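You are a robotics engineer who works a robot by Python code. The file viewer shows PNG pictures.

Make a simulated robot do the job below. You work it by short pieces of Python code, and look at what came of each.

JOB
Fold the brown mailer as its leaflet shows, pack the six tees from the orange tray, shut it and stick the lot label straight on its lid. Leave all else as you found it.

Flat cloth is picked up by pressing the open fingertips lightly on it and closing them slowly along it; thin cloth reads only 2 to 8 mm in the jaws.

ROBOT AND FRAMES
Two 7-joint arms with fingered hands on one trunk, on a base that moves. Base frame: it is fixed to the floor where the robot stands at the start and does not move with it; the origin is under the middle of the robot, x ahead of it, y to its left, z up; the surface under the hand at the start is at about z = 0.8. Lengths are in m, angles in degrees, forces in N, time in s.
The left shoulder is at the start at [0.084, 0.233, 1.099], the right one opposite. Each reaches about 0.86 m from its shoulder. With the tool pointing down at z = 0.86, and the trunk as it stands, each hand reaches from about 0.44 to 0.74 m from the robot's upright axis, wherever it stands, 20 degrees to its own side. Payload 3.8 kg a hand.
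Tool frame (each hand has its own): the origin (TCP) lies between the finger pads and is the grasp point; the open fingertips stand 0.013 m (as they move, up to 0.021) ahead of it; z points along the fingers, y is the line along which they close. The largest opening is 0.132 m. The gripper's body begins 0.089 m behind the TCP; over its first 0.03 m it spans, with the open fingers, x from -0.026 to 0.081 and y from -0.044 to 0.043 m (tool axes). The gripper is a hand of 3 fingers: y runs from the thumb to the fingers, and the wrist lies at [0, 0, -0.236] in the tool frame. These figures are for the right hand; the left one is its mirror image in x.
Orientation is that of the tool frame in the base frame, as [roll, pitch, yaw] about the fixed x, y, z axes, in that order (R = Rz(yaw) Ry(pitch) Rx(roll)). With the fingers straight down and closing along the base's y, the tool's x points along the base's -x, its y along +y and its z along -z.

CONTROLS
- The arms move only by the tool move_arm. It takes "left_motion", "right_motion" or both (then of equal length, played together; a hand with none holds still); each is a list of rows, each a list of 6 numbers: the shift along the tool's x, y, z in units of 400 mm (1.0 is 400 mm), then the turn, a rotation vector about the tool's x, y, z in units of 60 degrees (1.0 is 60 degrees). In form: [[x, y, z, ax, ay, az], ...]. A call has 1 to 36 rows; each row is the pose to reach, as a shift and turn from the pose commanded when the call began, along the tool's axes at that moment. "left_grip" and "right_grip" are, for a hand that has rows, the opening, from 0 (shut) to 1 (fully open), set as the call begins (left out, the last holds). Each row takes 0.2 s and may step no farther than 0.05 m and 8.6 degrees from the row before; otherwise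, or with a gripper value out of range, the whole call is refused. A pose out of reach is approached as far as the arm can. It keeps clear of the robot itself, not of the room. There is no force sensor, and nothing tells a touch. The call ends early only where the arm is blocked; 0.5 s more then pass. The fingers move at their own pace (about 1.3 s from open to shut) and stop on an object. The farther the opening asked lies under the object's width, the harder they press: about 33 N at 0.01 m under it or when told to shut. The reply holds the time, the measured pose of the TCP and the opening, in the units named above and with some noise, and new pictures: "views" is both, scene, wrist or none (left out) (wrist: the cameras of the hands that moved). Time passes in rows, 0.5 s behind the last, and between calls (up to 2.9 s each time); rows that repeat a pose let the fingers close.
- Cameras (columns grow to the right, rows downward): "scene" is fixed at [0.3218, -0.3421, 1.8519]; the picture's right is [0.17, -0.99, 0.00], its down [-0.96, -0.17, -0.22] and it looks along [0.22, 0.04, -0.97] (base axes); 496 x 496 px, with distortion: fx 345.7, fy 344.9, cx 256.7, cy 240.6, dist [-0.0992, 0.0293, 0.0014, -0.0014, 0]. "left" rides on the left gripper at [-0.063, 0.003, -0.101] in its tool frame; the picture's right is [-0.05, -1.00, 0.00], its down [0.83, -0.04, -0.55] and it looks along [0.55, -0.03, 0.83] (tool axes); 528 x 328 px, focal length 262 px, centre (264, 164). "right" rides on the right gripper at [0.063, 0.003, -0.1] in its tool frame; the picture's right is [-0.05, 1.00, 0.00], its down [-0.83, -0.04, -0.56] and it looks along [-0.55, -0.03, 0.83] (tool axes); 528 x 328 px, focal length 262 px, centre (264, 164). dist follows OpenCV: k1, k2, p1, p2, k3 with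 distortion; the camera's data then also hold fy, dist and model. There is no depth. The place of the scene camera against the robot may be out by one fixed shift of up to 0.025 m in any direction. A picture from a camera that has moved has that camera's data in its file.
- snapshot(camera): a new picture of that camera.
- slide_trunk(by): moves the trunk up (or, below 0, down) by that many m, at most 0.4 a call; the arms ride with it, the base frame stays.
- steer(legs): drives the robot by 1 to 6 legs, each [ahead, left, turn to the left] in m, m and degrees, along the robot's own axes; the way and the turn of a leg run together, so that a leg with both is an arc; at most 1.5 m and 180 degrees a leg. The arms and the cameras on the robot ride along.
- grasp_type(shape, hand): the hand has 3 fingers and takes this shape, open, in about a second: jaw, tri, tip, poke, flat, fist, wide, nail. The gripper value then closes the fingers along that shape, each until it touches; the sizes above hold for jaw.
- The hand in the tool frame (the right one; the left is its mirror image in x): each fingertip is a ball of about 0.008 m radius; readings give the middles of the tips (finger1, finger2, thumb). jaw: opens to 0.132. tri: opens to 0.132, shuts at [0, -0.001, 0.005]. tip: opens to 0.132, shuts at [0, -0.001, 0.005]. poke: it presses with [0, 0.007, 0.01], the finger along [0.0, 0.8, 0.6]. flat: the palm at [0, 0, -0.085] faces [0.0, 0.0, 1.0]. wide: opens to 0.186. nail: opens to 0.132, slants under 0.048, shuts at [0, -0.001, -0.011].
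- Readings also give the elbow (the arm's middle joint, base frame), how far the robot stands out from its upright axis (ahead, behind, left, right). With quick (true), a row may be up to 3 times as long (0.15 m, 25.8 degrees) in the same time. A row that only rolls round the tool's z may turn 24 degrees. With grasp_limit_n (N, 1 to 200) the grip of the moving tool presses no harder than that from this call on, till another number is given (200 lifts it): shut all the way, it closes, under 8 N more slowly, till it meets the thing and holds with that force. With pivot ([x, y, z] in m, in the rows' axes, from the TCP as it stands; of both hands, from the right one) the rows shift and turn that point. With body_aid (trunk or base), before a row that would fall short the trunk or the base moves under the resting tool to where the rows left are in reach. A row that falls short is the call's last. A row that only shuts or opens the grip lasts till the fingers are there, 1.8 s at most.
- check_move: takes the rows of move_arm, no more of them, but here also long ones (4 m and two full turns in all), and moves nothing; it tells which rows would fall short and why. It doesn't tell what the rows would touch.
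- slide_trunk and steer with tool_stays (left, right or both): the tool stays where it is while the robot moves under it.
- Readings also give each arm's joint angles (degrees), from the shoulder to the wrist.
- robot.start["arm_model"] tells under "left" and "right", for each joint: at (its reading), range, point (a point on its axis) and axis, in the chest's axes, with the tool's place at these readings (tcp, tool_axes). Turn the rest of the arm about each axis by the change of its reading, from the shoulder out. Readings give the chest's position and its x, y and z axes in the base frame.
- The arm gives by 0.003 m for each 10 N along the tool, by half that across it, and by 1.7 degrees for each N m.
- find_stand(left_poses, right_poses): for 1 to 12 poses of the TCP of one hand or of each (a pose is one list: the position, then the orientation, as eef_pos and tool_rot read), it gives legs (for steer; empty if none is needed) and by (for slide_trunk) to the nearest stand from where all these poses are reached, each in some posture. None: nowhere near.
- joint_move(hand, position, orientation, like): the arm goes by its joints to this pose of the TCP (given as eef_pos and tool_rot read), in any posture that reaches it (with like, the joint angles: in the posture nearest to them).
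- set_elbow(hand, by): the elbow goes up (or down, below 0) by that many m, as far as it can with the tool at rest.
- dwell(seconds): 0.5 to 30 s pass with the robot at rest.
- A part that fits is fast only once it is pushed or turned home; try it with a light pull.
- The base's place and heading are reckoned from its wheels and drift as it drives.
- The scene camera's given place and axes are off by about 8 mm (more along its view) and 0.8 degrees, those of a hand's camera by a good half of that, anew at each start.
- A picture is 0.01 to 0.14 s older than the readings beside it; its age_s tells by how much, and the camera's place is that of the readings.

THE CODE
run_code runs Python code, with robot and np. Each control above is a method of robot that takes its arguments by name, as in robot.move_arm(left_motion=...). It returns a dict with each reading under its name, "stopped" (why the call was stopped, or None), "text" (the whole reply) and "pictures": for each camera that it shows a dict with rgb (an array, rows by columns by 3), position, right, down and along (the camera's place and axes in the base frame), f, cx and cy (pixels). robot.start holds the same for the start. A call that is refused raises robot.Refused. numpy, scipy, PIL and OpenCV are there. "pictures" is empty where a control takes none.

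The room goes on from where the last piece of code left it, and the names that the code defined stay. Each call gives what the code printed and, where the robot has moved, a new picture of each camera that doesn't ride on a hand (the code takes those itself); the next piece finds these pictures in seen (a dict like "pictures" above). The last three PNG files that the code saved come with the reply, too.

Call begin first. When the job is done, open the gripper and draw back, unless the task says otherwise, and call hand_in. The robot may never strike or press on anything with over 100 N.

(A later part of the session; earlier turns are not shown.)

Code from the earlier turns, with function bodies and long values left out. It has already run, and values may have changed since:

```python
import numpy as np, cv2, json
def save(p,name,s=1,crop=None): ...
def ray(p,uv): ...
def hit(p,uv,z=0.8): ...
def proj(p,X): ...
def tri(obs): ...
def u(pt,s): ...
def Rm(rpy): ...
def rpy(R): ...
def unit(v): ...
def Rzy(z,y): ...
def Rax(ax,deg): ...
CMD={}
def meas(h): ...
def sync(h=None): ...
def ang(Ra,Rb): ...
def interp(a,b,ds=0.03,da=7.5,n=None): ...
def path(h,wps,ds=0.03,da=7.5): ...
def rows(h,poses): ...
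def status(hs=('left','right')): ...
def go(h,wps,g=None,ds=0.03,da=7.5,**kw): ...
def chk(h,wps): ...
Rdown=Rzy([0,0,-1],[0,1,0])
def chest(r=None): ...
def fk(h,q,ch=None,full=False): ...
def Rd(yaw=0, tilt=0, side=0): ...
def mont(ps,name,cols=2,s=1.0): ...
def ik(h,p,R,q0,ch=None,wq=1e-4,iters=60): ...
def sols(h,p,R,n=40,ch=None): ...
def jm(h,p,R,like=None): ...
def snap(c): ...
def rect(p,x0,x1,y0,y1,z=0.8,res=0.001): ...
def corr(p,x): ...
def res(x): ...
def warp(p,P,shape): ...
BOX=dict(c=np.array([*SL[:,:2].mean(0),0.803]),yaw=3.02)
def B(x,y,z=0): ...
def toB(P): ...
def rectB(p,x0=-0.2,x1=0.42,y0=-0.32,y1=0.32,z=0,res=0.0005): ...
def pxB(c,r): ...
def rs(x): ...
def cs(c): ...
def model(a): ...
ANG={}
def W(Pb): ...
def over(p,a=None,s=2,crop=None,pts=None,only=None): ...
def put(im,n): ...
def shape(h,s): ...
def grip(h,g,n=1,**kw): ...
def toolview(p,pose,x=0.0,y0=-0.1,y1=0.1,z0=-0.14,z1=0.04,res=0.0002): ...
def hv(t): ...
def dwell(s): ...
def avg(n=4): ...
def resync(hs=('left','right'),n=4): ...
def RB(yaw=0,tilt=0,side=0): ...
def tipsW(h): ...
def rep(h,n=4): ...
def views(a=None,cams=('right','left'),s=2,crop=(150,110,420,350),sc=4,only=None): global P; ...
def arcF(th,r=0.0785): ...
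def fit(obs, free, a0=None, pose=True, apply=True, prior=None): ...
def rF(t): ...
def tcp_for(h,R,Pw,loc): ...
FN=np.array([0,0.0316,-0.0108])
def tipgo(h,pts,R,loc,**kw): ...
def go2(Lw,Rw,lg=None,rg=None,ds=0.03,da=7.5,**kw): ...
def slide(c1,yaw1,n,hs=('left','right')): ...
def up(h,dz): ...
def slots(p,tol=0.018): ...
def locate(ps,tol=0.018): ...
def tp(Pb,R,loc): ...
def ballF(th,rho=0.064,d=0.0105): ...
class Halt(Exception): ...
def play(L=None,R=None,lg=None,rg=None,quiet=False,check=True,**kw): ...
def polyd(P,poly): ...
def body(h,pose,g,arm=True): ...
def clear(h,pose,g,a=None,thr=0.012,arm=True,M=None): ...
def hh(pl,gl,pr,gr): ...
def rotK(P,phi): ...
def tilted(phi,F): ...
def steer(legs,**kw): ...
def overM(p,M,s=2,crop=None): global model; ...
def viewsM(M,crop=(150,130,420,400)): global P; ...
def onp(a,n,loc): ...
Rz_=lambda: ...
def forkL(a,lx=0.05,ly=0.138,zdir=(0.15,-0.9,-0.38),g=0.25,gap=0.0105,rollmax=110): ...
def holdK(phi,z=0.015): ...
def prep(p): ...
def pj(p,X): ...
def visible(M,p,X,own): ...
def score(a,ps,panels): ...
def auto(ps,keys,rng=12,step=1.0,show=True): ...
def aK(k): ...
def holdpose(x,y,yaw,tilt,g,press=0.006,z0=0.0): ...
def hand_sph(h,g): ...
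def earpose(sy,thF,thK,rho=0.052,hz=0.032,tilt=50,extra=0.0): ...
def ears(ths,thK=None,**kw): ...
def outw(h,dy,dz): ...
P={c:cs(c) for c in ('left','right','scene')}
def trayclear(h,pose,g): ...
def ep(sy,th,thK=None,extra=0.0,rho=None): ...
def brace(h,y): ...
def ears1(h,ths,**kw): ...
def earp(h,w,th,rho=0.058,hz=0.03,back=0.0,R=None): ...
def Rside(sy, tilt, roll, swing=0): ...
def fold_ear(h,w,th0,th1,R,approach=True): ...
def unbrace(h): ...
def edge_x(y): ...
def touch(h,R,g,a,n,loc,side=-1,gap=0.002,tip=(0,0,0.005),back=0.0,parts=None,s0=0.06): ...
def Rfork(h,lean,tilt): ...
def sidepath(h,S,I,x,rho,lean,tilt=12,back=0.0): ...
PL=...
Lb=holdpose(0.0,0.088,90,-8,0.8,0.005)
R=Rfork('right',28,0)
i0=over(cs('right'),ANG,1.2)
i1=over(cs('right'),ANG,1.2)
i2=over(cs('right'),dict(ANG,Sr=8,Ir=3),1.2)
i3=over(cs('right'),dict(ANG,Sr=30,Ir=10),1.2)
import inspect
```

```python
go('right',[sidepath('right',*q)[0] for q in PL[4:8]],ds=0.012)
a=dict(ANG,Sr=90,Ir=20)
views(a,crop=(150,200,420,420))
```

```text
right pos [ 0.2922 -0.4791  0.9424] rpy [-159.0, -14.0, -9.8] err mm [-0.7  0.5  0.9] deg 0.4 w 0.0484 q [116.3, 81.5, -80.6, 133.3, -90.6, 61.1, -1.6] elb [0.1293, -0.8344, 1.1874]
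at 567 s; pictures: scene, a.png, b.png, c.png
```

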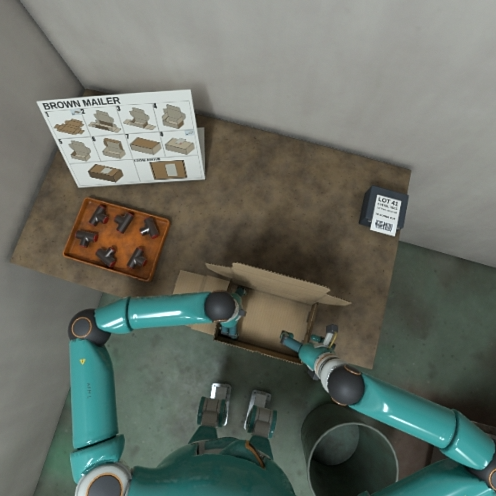

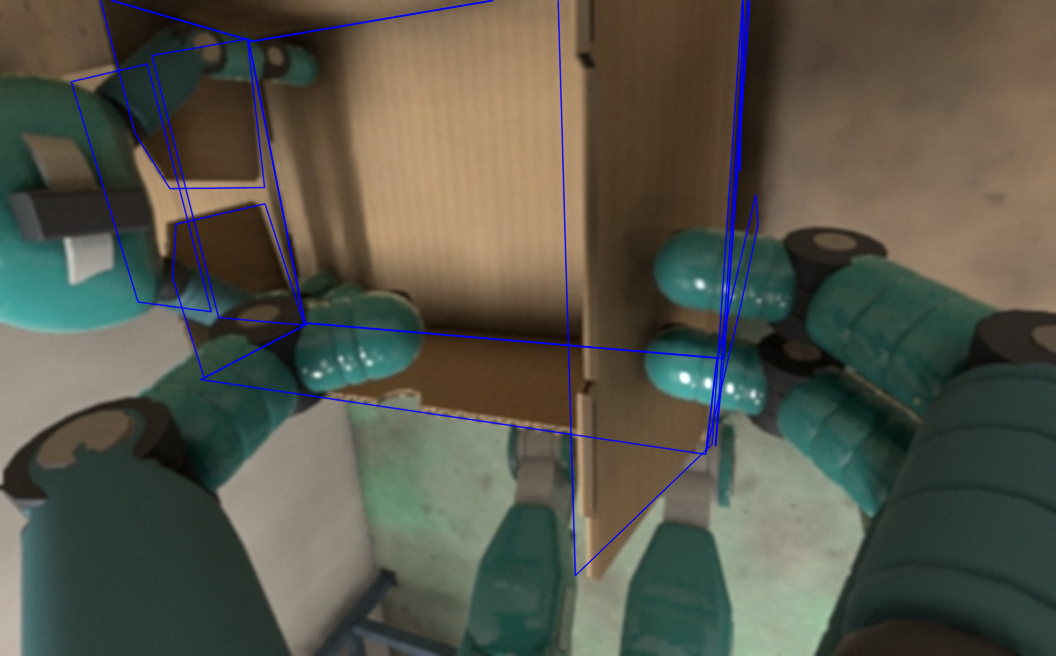

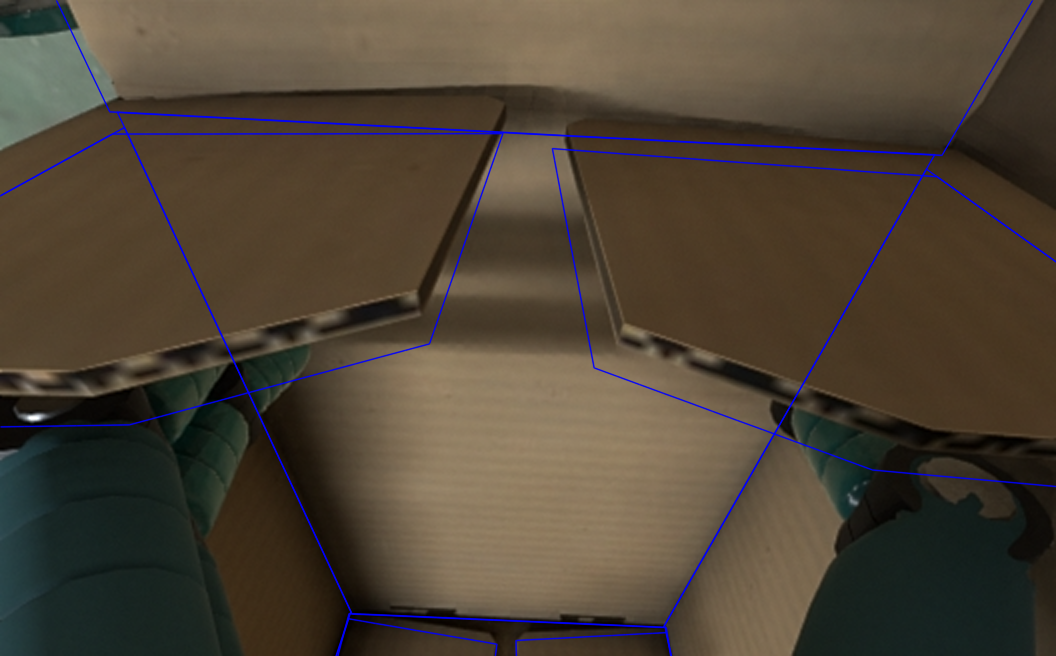

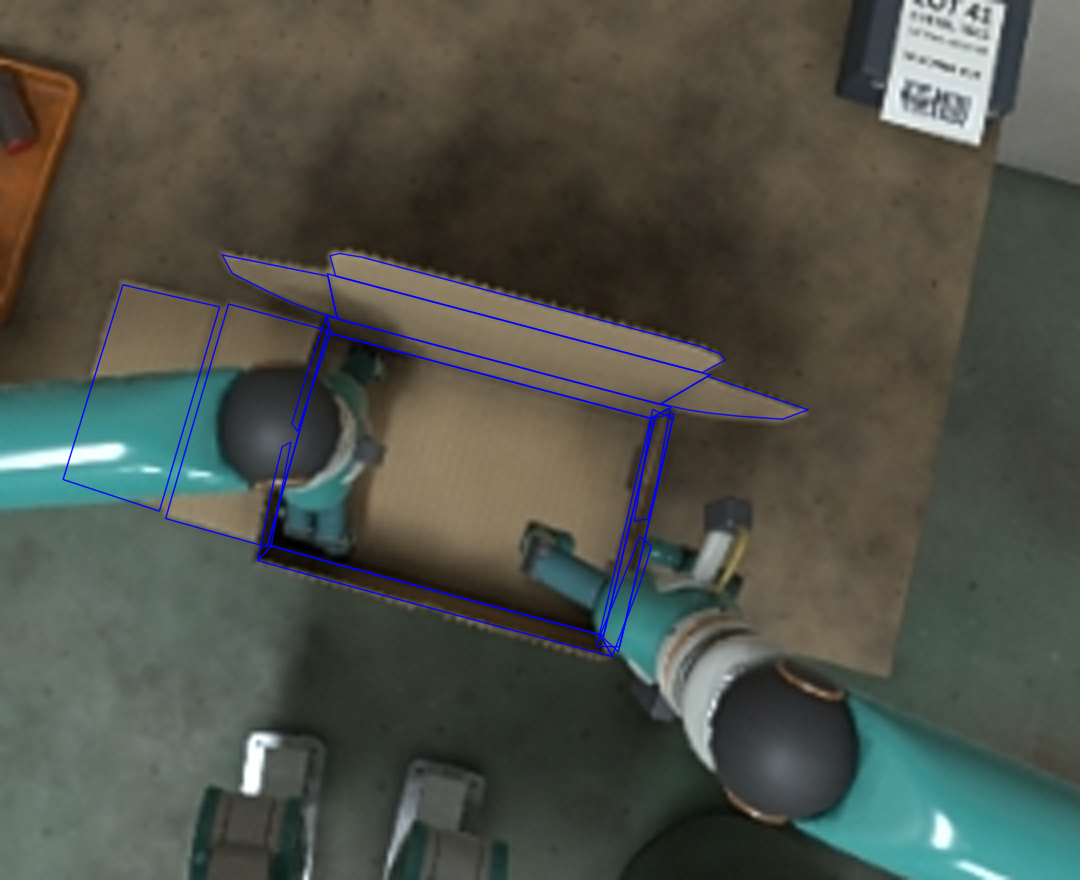

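```python
BOX['c']=BOX['c']+Rz_()@np.array([0,0.002,0])
go('right',[sidepath('right',*q)[0] for q in PL[8:10]],ds=0.012)
a=dict(ANG,Sr=91,Ir=80)
views(a,crop=(150,200,420,420))
```

```text
right pos [ 0.2963 -0.4357  0.9051] rpy [-164.6, -14.0, -8.2] err mm [-0.1 -1.5  0.2] deg 0.5 w 0.0479 q [115.7, 67.4, -83.3, 129.5, -98.6, 66.1, 7.9] elb [0.1887, -0.781, 1.178]
at 568 s; pictures: scene, a.png, b.png, c.png
```

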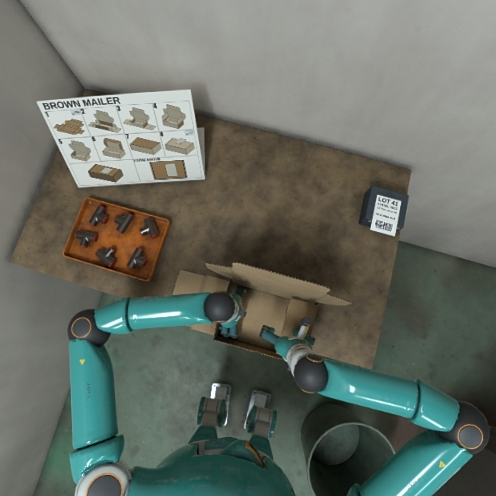

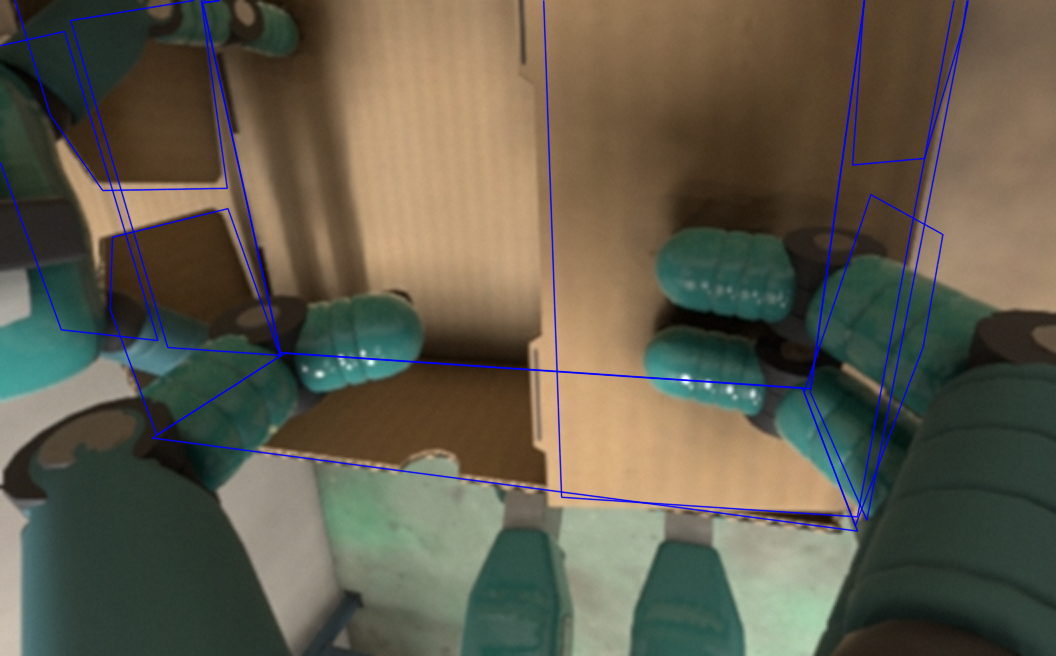

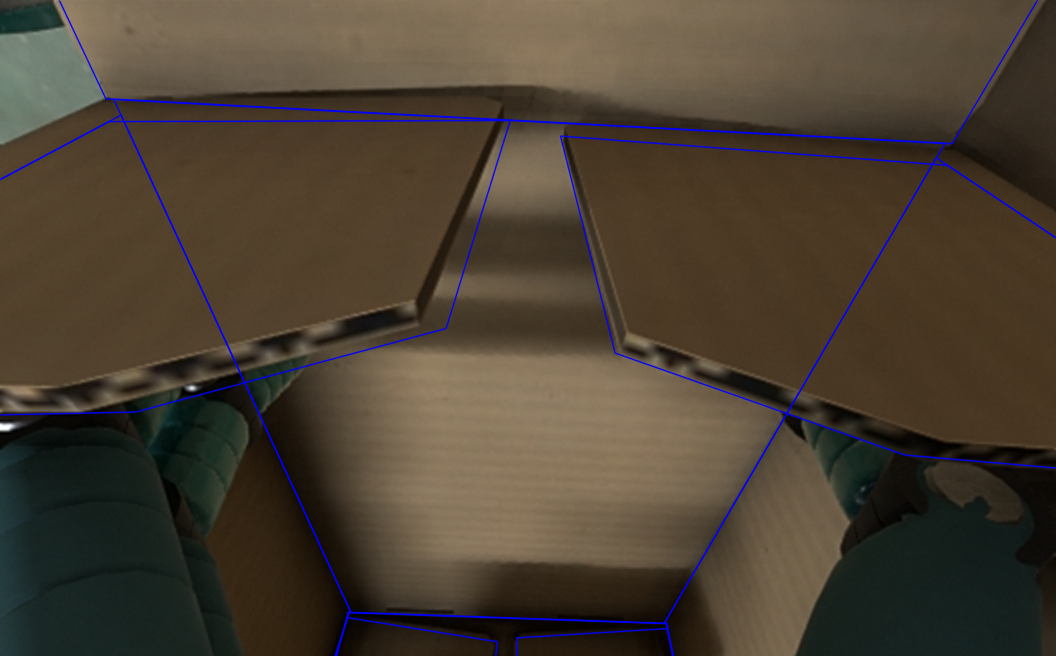

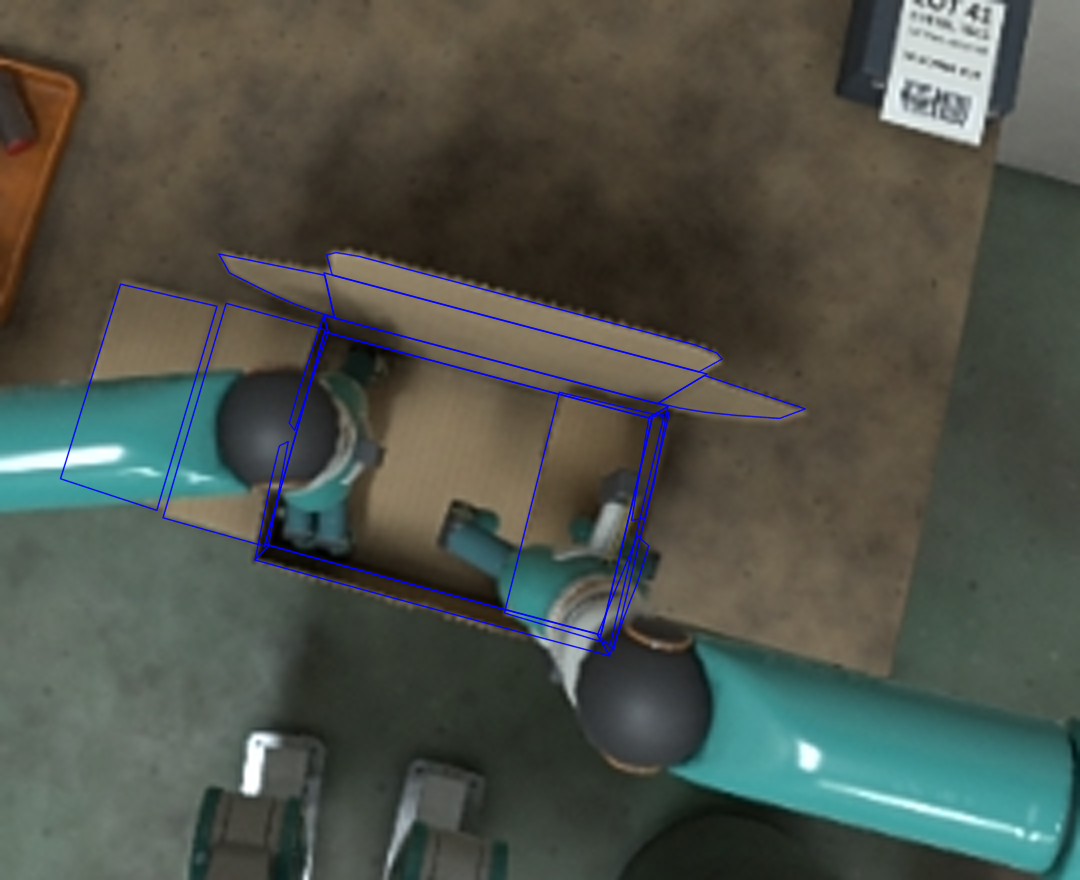

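```python
go('right',[sidepath('right',*q)[0] for q in PL[10:11]],ds=0.008)
a=dict(ANG,Sr=91,Ir=100)
views(a,crop=(150,200,420,420))
```

```text
right pos [ 0.2961 -0.4296  0.882 ] rpy [-175.0, -14.9, -5.6] err mm [-0.6  0.4  0.5] deg 0.2 w 0.0479 q [122.2, 59.2, -89.0, 126.2, -97.9, 73.4, 10.9] elb [0.2156, -0.7345, 1.1787]
at 569 s; pictures: scene, a.png, b.png, c.png
```

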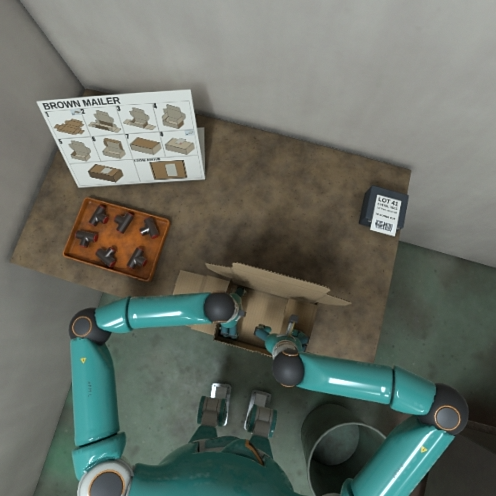

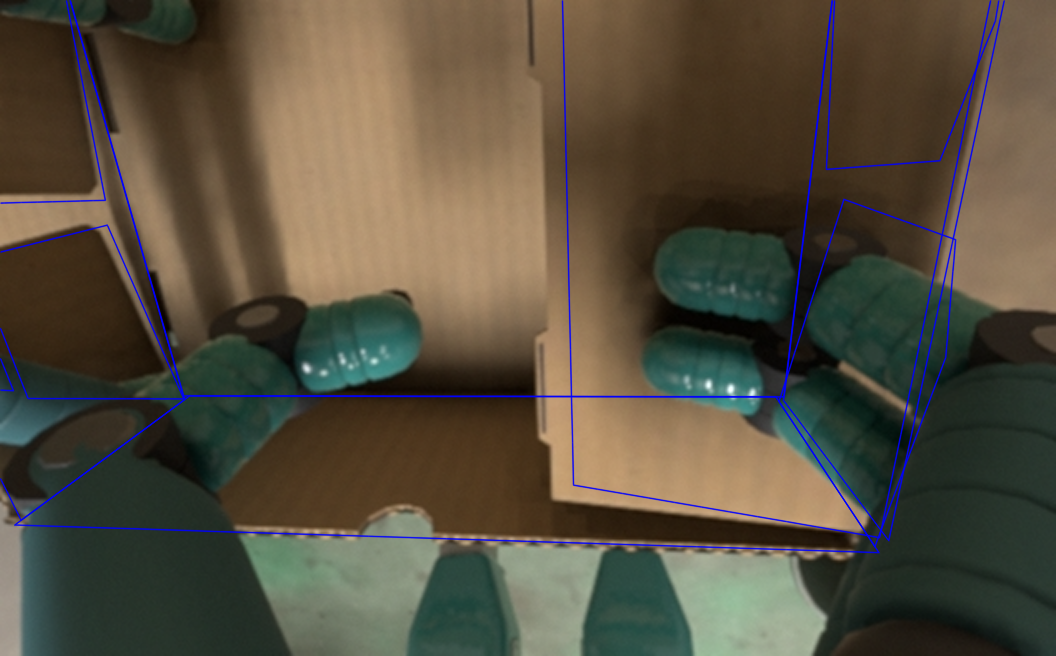

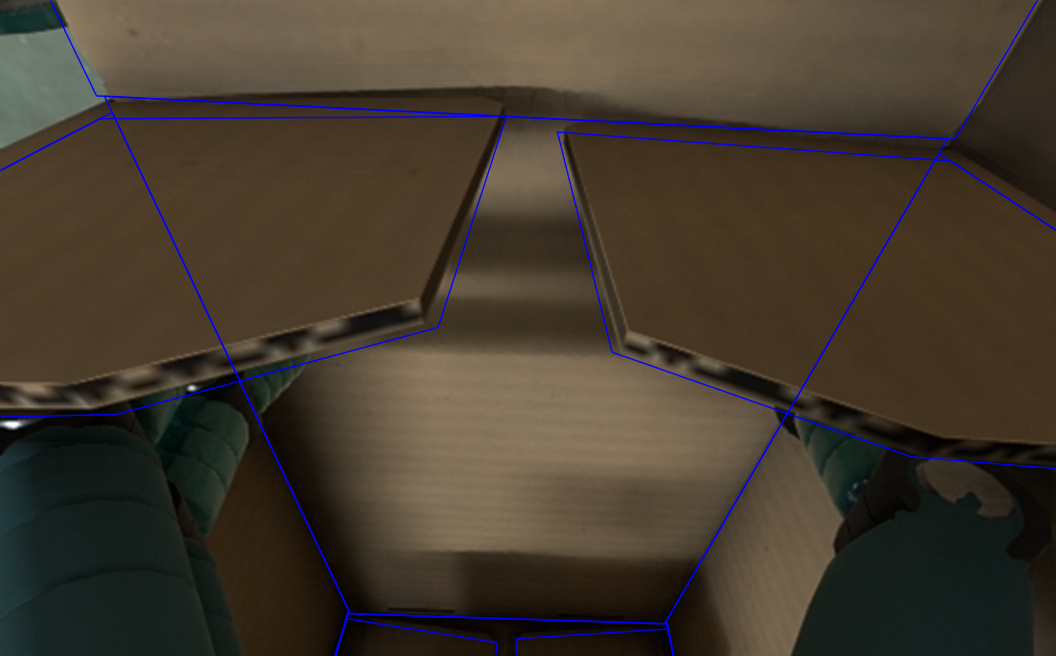

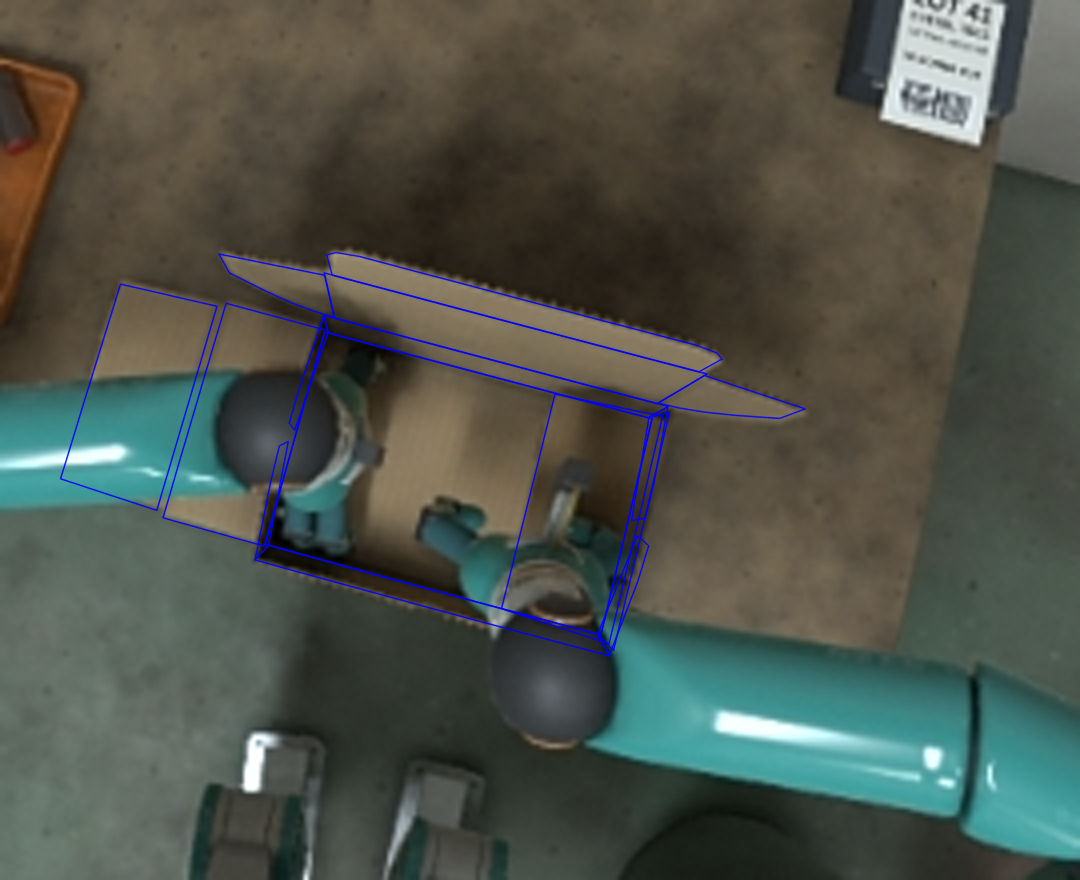

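```python
go('right',[sidepath('right',*q)[0] for q in PL[11:12]],ds=0.006)
a=dict(ANG,Sr=91,Ir=115)
views(a,crop=(150,200,420,420))
```

```text
right pos [ 0.296  -0.4325  0.8635] rpy [174.6, -14.6, -2.9] err mm [-0.6 -0.9  0.1] deg 0.4 w 0.049 q [123.4, 51.1, -92.2, 121.3, -97.1, 80.7, 11.5] elb [0.2318, -0.6932, 1.1729]
at 571 s; pictures: scene, a.png, b.png, c.png
```

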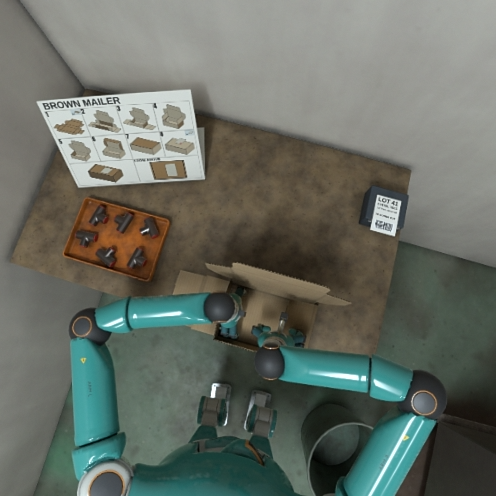

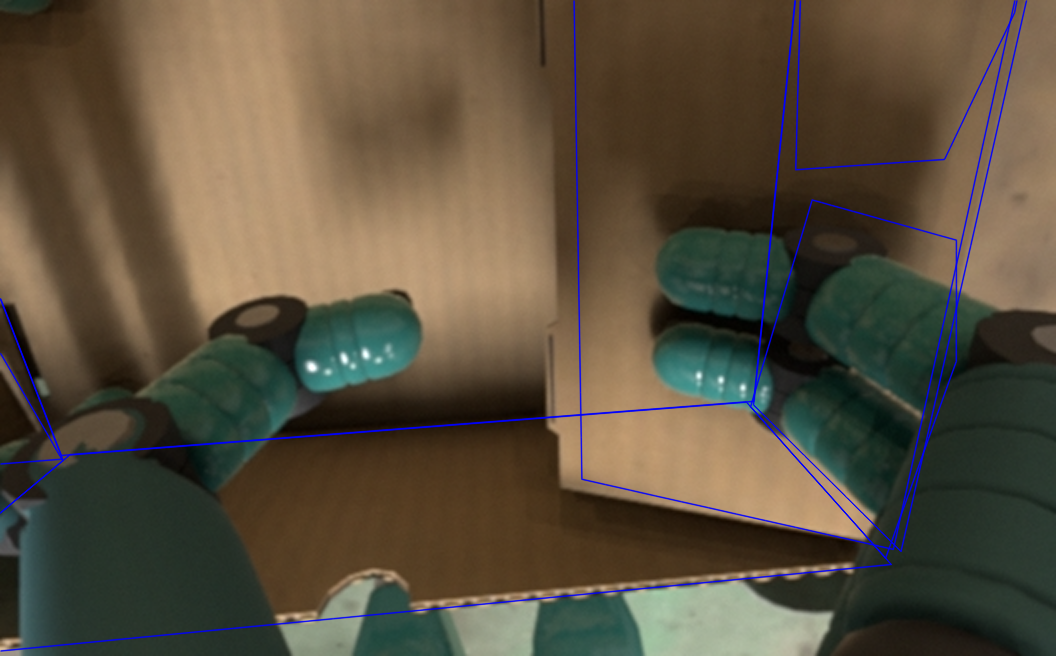

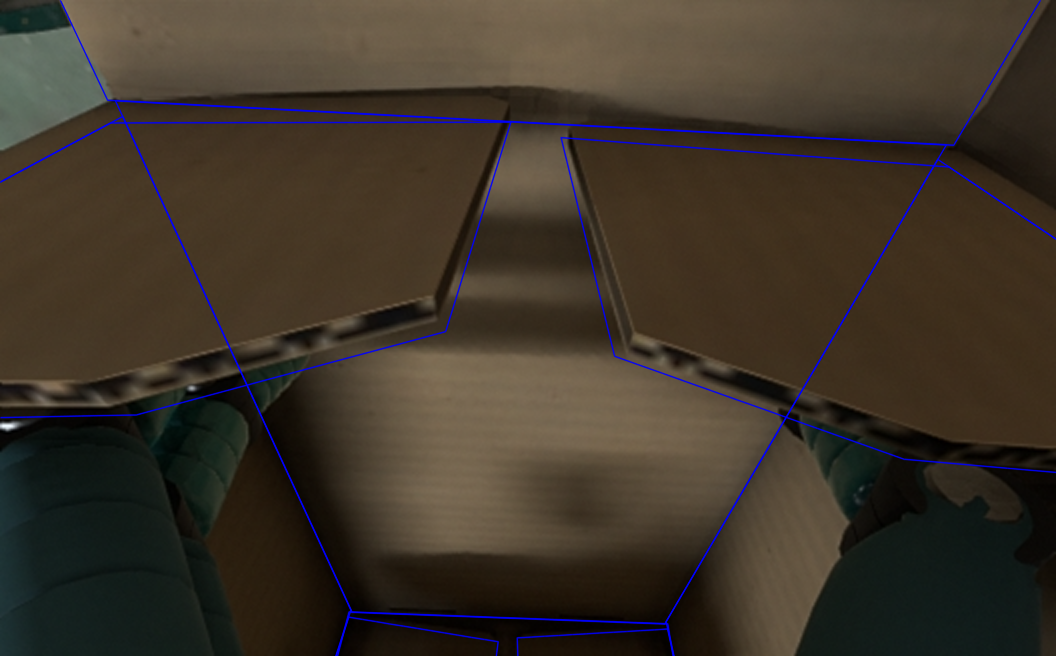

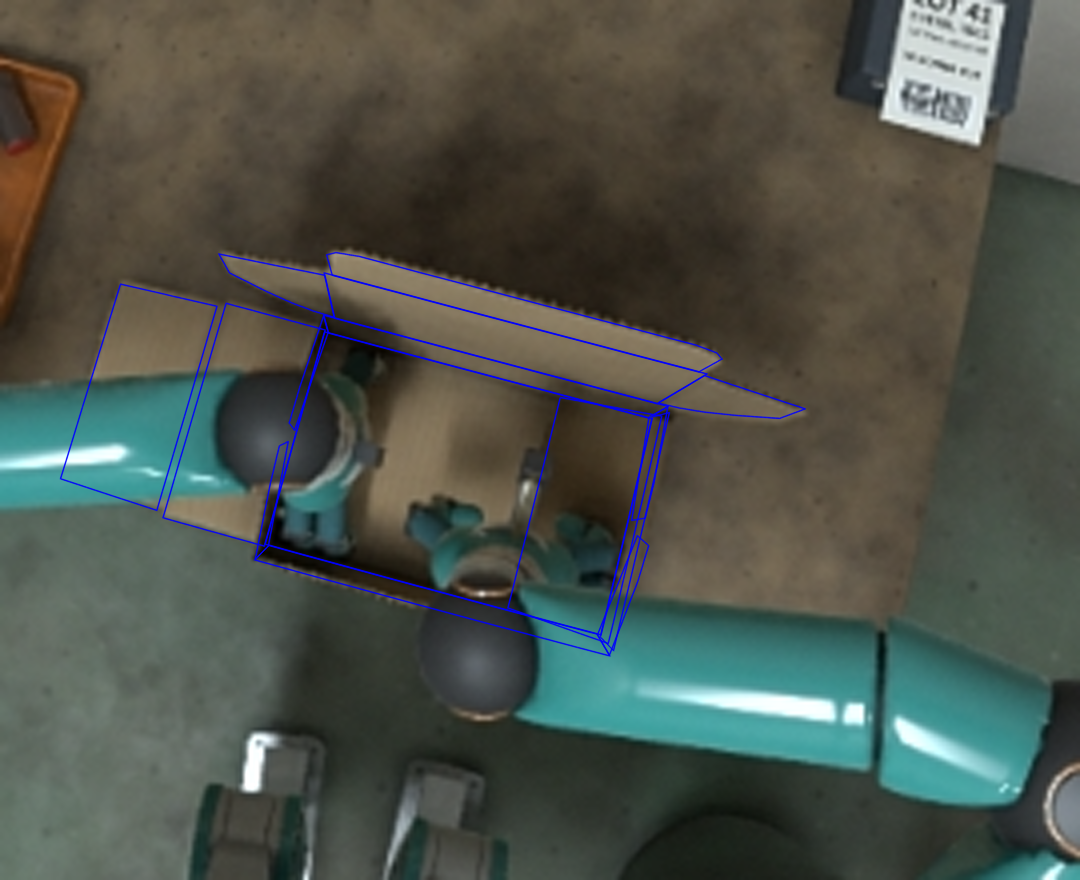

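```python
Q=[(91,100,-0.02,0.048,5,15),(88,85,-0.02,0.048,15,15),(78,74,-0.02,0.048,20,15),(66,70,-0.02,0.048,25,15),(55,66,-0.02,0.048,28,15)]
wp=[sidepath('right',*q)[0] for q in Q]
wp.append((wp[-1][0]+Rz_()@np.array([0,-0.035,0.04]),wp[-1][1]))
go('right',wp,ds=0.012)
a=dict(ANG,Sr=57,Ir=72)
views(a,crop=(150,200,420,420))
```

```text
right pos [ 0.2884 -0.5513  0.9649] rpy [-151.2, -12.8, -11.6] err mm [ 1.2  0.3 -1.9] deg 0.4 w 0.0484 q [110.7, 100.9, -76.9, 133.2, -75.1, 53.1, -24.4] elb [0.0391, -0.8887, 1.1875]
at 575 s; pictures: scene, a.png, b.png, c.png
```

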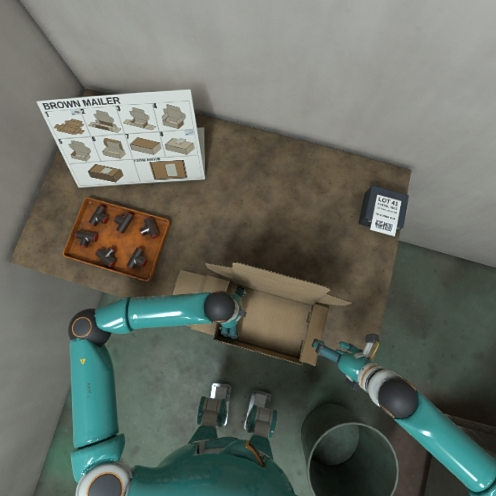

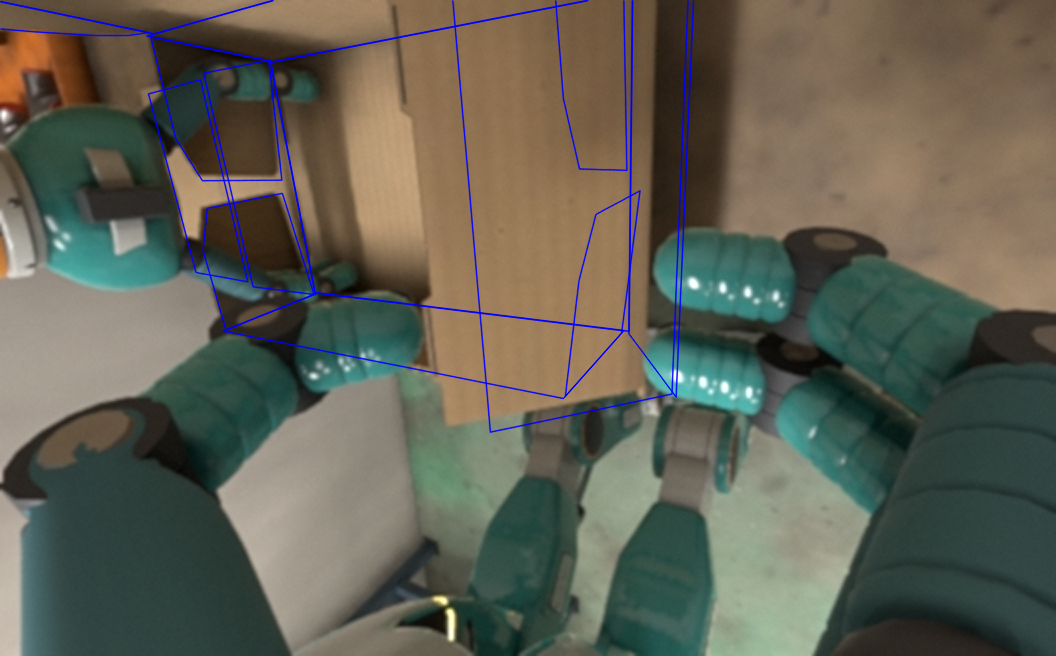

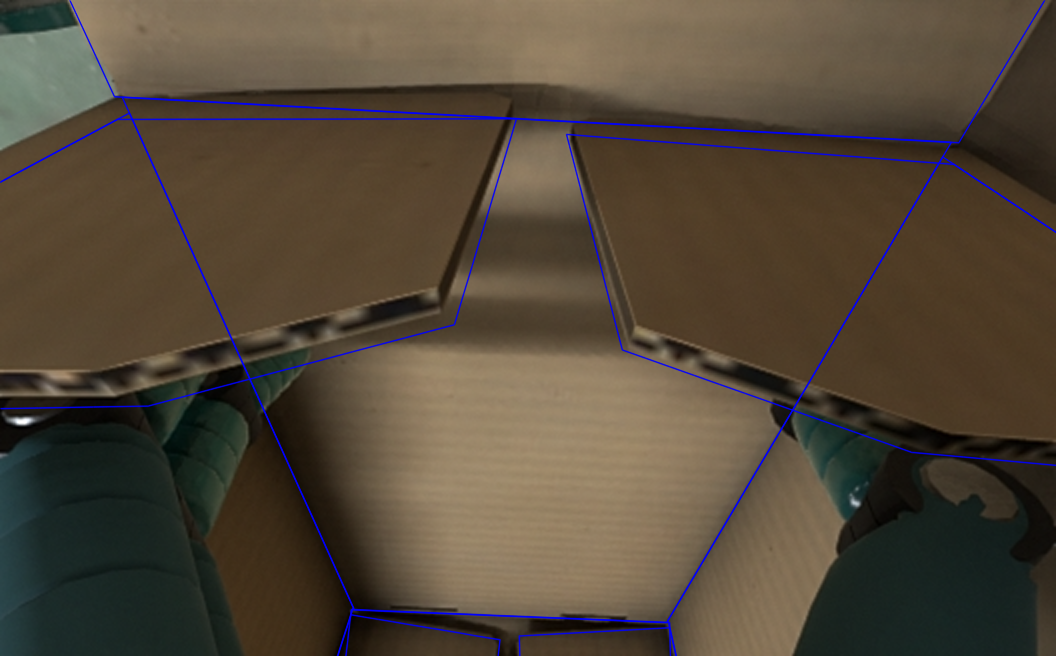

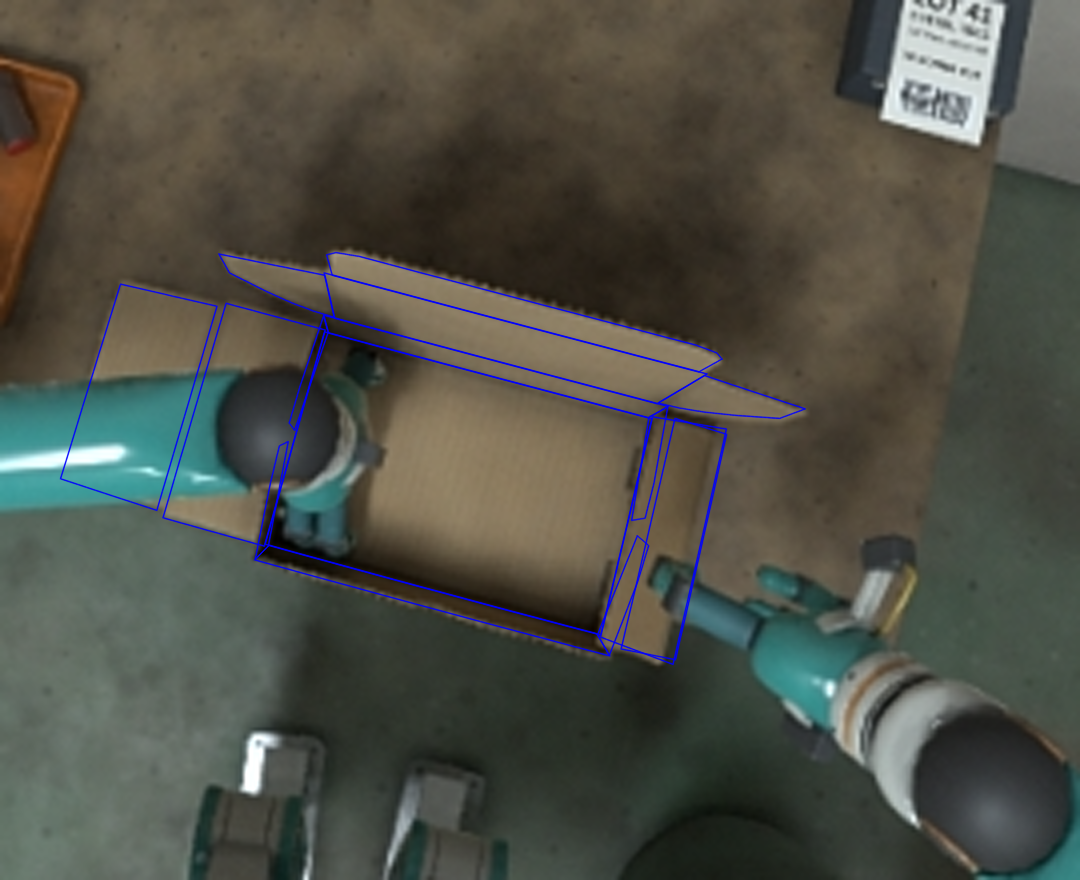

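```python
ANG.update(Sr=57,Ir=72)
fit([(P['right'],u((448,426),2),'Ir',1),(P['right'],u((654,100),2),'Sr',(1,2)),(P['right'],u((651,220),2),'Sr',(1,2)),(P['right'],u((413,130),2),'Ir',(1,2))],['Sr','Ir'],pose=False)
C,r,tag=hand_sph('right',0.5)
for c,rr,t in zip(C,r,tag): print(np.round(c,4),round(rr,4),t)
```

```text
{'Sr': np.float64(66.2), 'Ir': np.float64(67.3)} box [ 0.317  -0.3916  0.803 ] -4.47 res [ 0.7 -0.6  1.   0.9 -1. ]
[ 0.012  0.032 -0.096] 0.011 f1
[ 0.012   0.0368 -0.0883] 0.011 f1
[ 0.012   0.0417 -0.0806] 0.011 f1
[ 0.012   0.0465 -0.0728] 0.011 f1
[ 0.012   0.0513 -0.0651] 0.011 f1
[ 0.012   0.0562 -0.0574] 0.011 f1
[ 0.012   0.061  -0.0497] 0.011 f1
[ 0.012   0.061  -0.0497] 0.0095 f2
[ 0.012   0.0601 -0.0423] 0.0095 f2
[ 0.012   0.0591 -0.0349] 0.0095 f2
[ 0.012   0.0582 -0.0276] 0.0095 f2
[ 0.012   0.0573 -0.0202] 0.0095 f2
[ 0.012   0.0563 -0.0128] 0.0095 f2
[ 0.012   0.0563 -0.0128] 0.008 f3
[ 0.012   0.0524 -0.0084] 0.008 f3
[ 0.012   0.0485 -0.0039] 0.008 f3
[0.012  0.0446 0.0005] 0.008 f3
[0.012  0.0407 0.005 ] 0.008 f3
[-0.012  0.032 -0.096] 0.011 f1
[-0.012   0.0368 -0.0883] 0.011 f1
[-0.012   0.0417 -0.0806] 0.011 f1
[-0.012   0.0465 -0.0728] 0.011 f1
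[-0.012   0.0513 -0.0651] 0.011 f1
[-0.012   0.0562 -0.0574] 0.011 f1
[-0.012   0.061  -0.0497] 0.011 f1
[-0.012   0.061  -0.0497] 0.0095 f2
[-0.012   0.0601 -0.0423] 0.0095 f2
[-0.012   0.0591 -0.0349] 0.0095 f2
[-0.012   0.0582 -0.0276] 0.0095 f2
[-0.012   0.0573 -0.0202] 0.0095 f2
[-0.012   0.0563 -0.0128] 0.0095 f2
[-0.012   0.0563 -0.0128] 0.008 f3
[-0.012   0.0524 -0.0084] 0.008 f3
[-0.012   0.0485 -0.0039] 0.008 f3
[-0.012   0.0446  0.0005] 0.008 f3
[-0.012   0.0407  0.005 ] 0.008 f3
[ 0.    -0.03  -0.091] 0.011 t1
[ 0.     -0.0349 -0.0841] 0.011 t1
[ 0.     -0.0398 -0.0771] 0.011 t1
[ 0.     -0.0448 -0.0702] 0.011 t1
[ 0.     -0.0497 -0.0632] 0.011 t1
[ 0.     -0.0546 -0.0563] 0.011 t1
[ 0.     -0.0595 -0.0493] 0.011 t1
[ 0.     -0.0595 -0.0493] 0.0095 t2
[ 0.     -0.0572 -0.0429] 0.0095 t2
[ 0.     -0.0549 -0.0364] 0.0095 t2
[ 0.     -0.0526 -0.0299] 0.0095 t2
[ 0.     -0.0503 -0.0235] 0.0095 t2
[ 0.    -0.048 -0.017] 0.0095 t2
[ 0.    -0.048 -0.017] 0.008 t3
[ 0.     -0.0465 -0.0118] 0.008 t3
[ 0.     -0.045  -0.0065] 0.008 t3
[ 0.     -0.0436 -0.0013] 0.008 t3
[ 0.     -0.0421  0.004 ] 0.008 t3
[ 0.    -0.019 -0.112] 0.028 palm
[ 0.     -0.0063 -0.112 ] 0.028 palm
[ 0.      0.0063 -0.112 ] 0.028 palm
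[ 0.     0.019 -0.112] 0.028 palm
[ 0.    0.   -0.13] 0.035 neck
[ 0.      0.     -0.1512] 0.035 neck
[ 0.      0.     -0.1724] 0.035 neck
[ 0.      0.     -0.1936] 0.035 neck
[ 0.      0.     -0.2148] 0.035 neck
[ 0.     0.    -0.236] 0.035 neck
[ 0.068  0.    -0.107] 0.017 cam
[ 0.0765  0.     -0.121 ] 0.017 cam
[ 0.085  0.    -0.135] 0.017 cam
[ 0.04  0.   -0.15] 0.012 cam
[ 0.06   0.    -0.145] 0.012 cam
[ 0.08  0.   -0.14] 0.012 cam
[-0.04  0.   -0.13] 0.016 aux
[-0.05   0.    -0.135] 0.016 aux
at 575 s; pictures: none, as the robot has not moved
```

```python
def sdist(h,pose,g,a,n,parts):
    # signed distance of hand parts to the outer face of panel n (edges respected when in front)
    M=model(a);Rp,t=M['_'+n];nb=-Rp[:,2];C,r,tag=hand_sph(h,g)
    k=[i for i,x in enumerate(tag) if x in parts];C=toB(C[k]@pose[1].T+pose[0]);r=r[k]
    d=polyd(C,M[n]);s=(C-t)@nb
    d=np.where(s<0,-d,d)-r if False else np.where(s<0,np.where(d<abs(s)+1e-9,s,d),d)-r
    i=np.argmin(d);return d[i],tag[k[i]],Rp.T@(C[i]-t)
def forkpose(h,S,I,g,lean,tilt=15,x=-0.015,gap=0.0015):
    sy=1 if h=='left' else -1;m=h[0];a=dict(ANG,**{'S'+m:S,'I'+m:I});R=Rfork(h,lean,tilt);M=model(a)
    C,r,tag=hand_sph(h,g);Rb=Rz_().T@R;Cb=C@Rb.T
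    A=[];b=[]
    for n,parts in (('S'+m,('f3',)),('I'+m,('t3',))):
        Rp,t=M['_'+n];nb=-Rp[:,2];k=[i for i,x_ in enumerate(tag) if x_ in parts]
        A.append(nb[1:]);b.append(nb@t+gap-(Cb[k]@nb-r[k]).min())
    yz=np.linalg.solve(np.array(A),np.array(b))
    return (B(x,*yz),R),a
def forkinfo(h,ps,g,a):
    m=h[0];o=[]
    for n,parts in (('S'+m,('f3',)),('I'+m,('t3',))):
        d,t,l=sdist(h,ps,g,a,n,parts);o.append(round(abs(l[1])*1000))
    return np.round(toB(ps[0]),4),o,clear(h,ps,g,a,thr=0.008),hh(CMD['left'],0.8,ps,g) if h=='right' else hh(ps,g,CMD['right'],0.8)
for g,Q in ((0.45,[(66,67,45),(75,75,42),(88,85,38),(91,95,32),(91,110,25),(91,125,15),(91,135,8),(91,140,3)]),(0.35,[(66,67,50),(75,75,45),(88,85,40),(91,95,35),(91,110,25),(91,125,15),(91,135,8),(91,145,3),(91,150,3)])):
    for S,I,l in Q:
        ps,a=forkpose('right',S,I,g,l);print(g,S,I,l,*forkinfo('right',ps,g,a))
```

```text
0.45 66 67 45 [-0.015  -0.1512  0.1075] [87, 66] {'Sr': (5, 'f3'), 'Ir': (2, 't3')} (153, 'aux', 't3')
0.45 75 75 42 [-0.015  -0.1326  0.0951] [69, 57] {'Sr': (1, 'f3'), 'Ir': (1, 't3')} (136, 'aux', 't3')
0.45 88 85 38 [-0.015  -0.1147  0.0773] [48, 47] {'Fr': (-2, 'f3'), 'Sr': (1, 'f3'), 'Ir': (1, 't3')} (122, 'aux', 't3')
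0.45 91 95 32 [-0.015  -0.1093  0.0697] [43, 47] {'Fr': (-5, 'f3'), 'Kr': (6, 'f3'), 'Sr': (2, 'f3'), 'Ir': (1, 't3')} (115, 'aux', 't1')
0.45 91 110 25 [-0.015  -0.1064  0.0591] [36, 52] {'Fr': (-4, 'f3'), 'Kr': (6, 'f3'), 'Sr': (1, 'f3'), 'Ir': (1, 't3')} (106, 'aux', 't1')
0.45 91 125 15 [-0.015  -0.103   0.0454] [28, 63] {'Fr': (-4, 'f3'), 'Kr': (5, 'f3'), 'Sr': (1, 'f3'), 'Ir': (2, 't3')} (97, 'aux', 't1')
0.45 91 135 8 [-0.015  -0.1013  0.032 ] [19, 75] {'Fr': (-4, 'f3'), 'Kr': (4, 'f3'), 'Sr': (2, 'f3'), 'Ir': (2, 't3')} (97, 'aux', 't1')
0.45 91 140 3 [-0.015  -0.1004  0.0239] [14, 83] {'Fr': (-4, 'f3'), 'Kr': (3, 'f3'), 'Sr': (2, 'f3'), 'Ir': (3, 't3')} (100, 'aux', 't1')
0.35 66 67 50 [-0.015  -0.1561  0.0977] [81, 48] {'Sr': (2, 'f3'), 'Ir': (2, 't3')} (167, 'aux', 't3')
0.35 75 75 45 [-0.015  -0.1394  0.091 ] [69, 42] {'Sr': (1, 'f3'), 'Ir': (1, 't3')} (150, 'aux', 't3')
0.35 88 85 40 [-0.015  -0.1214  0.0791] [54, 34] {'Fr': (-2, 'f3'), 'Sr': (2, 'f3'), 'Ir': (1, 't3')} (135, 'aux', 't3')
0.35 91 95 35 [-0.015  -0.1165  0.0734] [50, 33] {'Fr': (-5, 'f3'), 'Kr': (7, 'f3'), 'Sr': (2, 'f3'), 'Ir': (1, 't3')} (128, 'aux', 't1')
0.35 91 110 25 [-0.015  -0.1128  0.067 ] [47, 38] {'Fr': (-5, 'f3'), 'Kr': (6, 'f3'), 'Sr': (2, 'f3'), 'Ir': (1, 't3')} (113, 'aux', 't1')
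0.35 91 125 15 [-0.015  -0.1098  0.0571] [42, 46] {'Fr': (-5, 'f3'), 'Kr': (5, 'f3'), 'Sr': (2, 'f3'), 'Ir': (1, 't3')} (102, 'aux', 't1')
0.35 91 135 8 [-0.015  -0.1083  0.0474] [35, 55] {'Fr': (-4, 'f3'), 'Kr': (4, 'f3'), 'Sr': (2, 'f3'), 'Ir': (2, 't3')} (99, 'aux', 't1')
0.35 91 145 3 [-0.015  -0.1076  0.0324] [23, 67] {'Fr': (-4, 'f3'), 'Kr': (4, 'f3'), 'Sr': (2, 'f3'), 'Ir': (1, 't3')} (104, 'aux', 't1')
0.35 91 150 3 [-0.015  -0.1078  0.0207] [11, 75] {'base': (7, 'f3'), 'Fr': (-4, 'f3'), 'Kr': (3, 'f3'), 'Sr': (2, 'f3'), 'Ir': (2, 't3'), 'table': (6, 'f3')} (110, 'aux', 't1')
at 575 s; pictures: none, as the robot has not moved
```

```python
shape('right','jaw');grip('right',0.35,3)
g=0.35
Q=[(66,67,48),(75,75,44),(88,85,40),(91,95,35),(91,110,25),(91,125,15)]
wp=[forkpose('right',S,I,g,l)[0] for S,I,l in Q]
p0=(wp[0][0]-wp[0][1][:,2]*0.025,wp[0][1])
print(chk('right',[p0]+wp))
for q in path('right',[p0],0.02,7.5): print(clear('right',q,g,thr=0.01),end=' ')
go('right',[p0])
go('right',wp,ds=0.01)
a=dict(ANG,Sr=91,Ir=125)
views(a,crop=(150,200,420,420))
```

```text
right jaw 0.1303 [[0.0119, 0.0711, 0.0072], [-0.0122, 0.0709, 0.0063], [0.0008, -0.0741, 0.0041]]
right g 0.35 w 0.047 [[0.0123, 0.0301, 0.0044], [-0.012, 0.0309, 0.0051], [0.0001, -0.0322, 0.0037]]
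every row is in reach
right fingertips at the last pose, as now bent (base frame): [[0.304, -0.53, 0.849], [0.281, -0.527, 0.843], [0.297, -0.468, 0.863]]
{} {} {} right pos [ 0.2822 -0.5622  0.9168] rpy [-131.5, -9.5, -15.7] err mm [ 0.2  1.2 -1.7] deg 0.7 w 0.047 q [95.3, 108.6, -84.9, 131.8, -49.4, 25.9, -61.5] elb [-0.0067, -0.9014, 1.1765]
right pos [ 0.2924 -0.5006  0.8603] rpy [-164.6, -14.3, -8.5] err mm [-1.1 -0.7  0.2] deg 0.2 w 0.0462 q [112.1, 78.3, -90.3, 133.8, -104.4, 58.5, 2.4] elb [0.1448, -0.8284, 1.162]
at 584 s; pictures: scene, a.png, b.png, c.png
```

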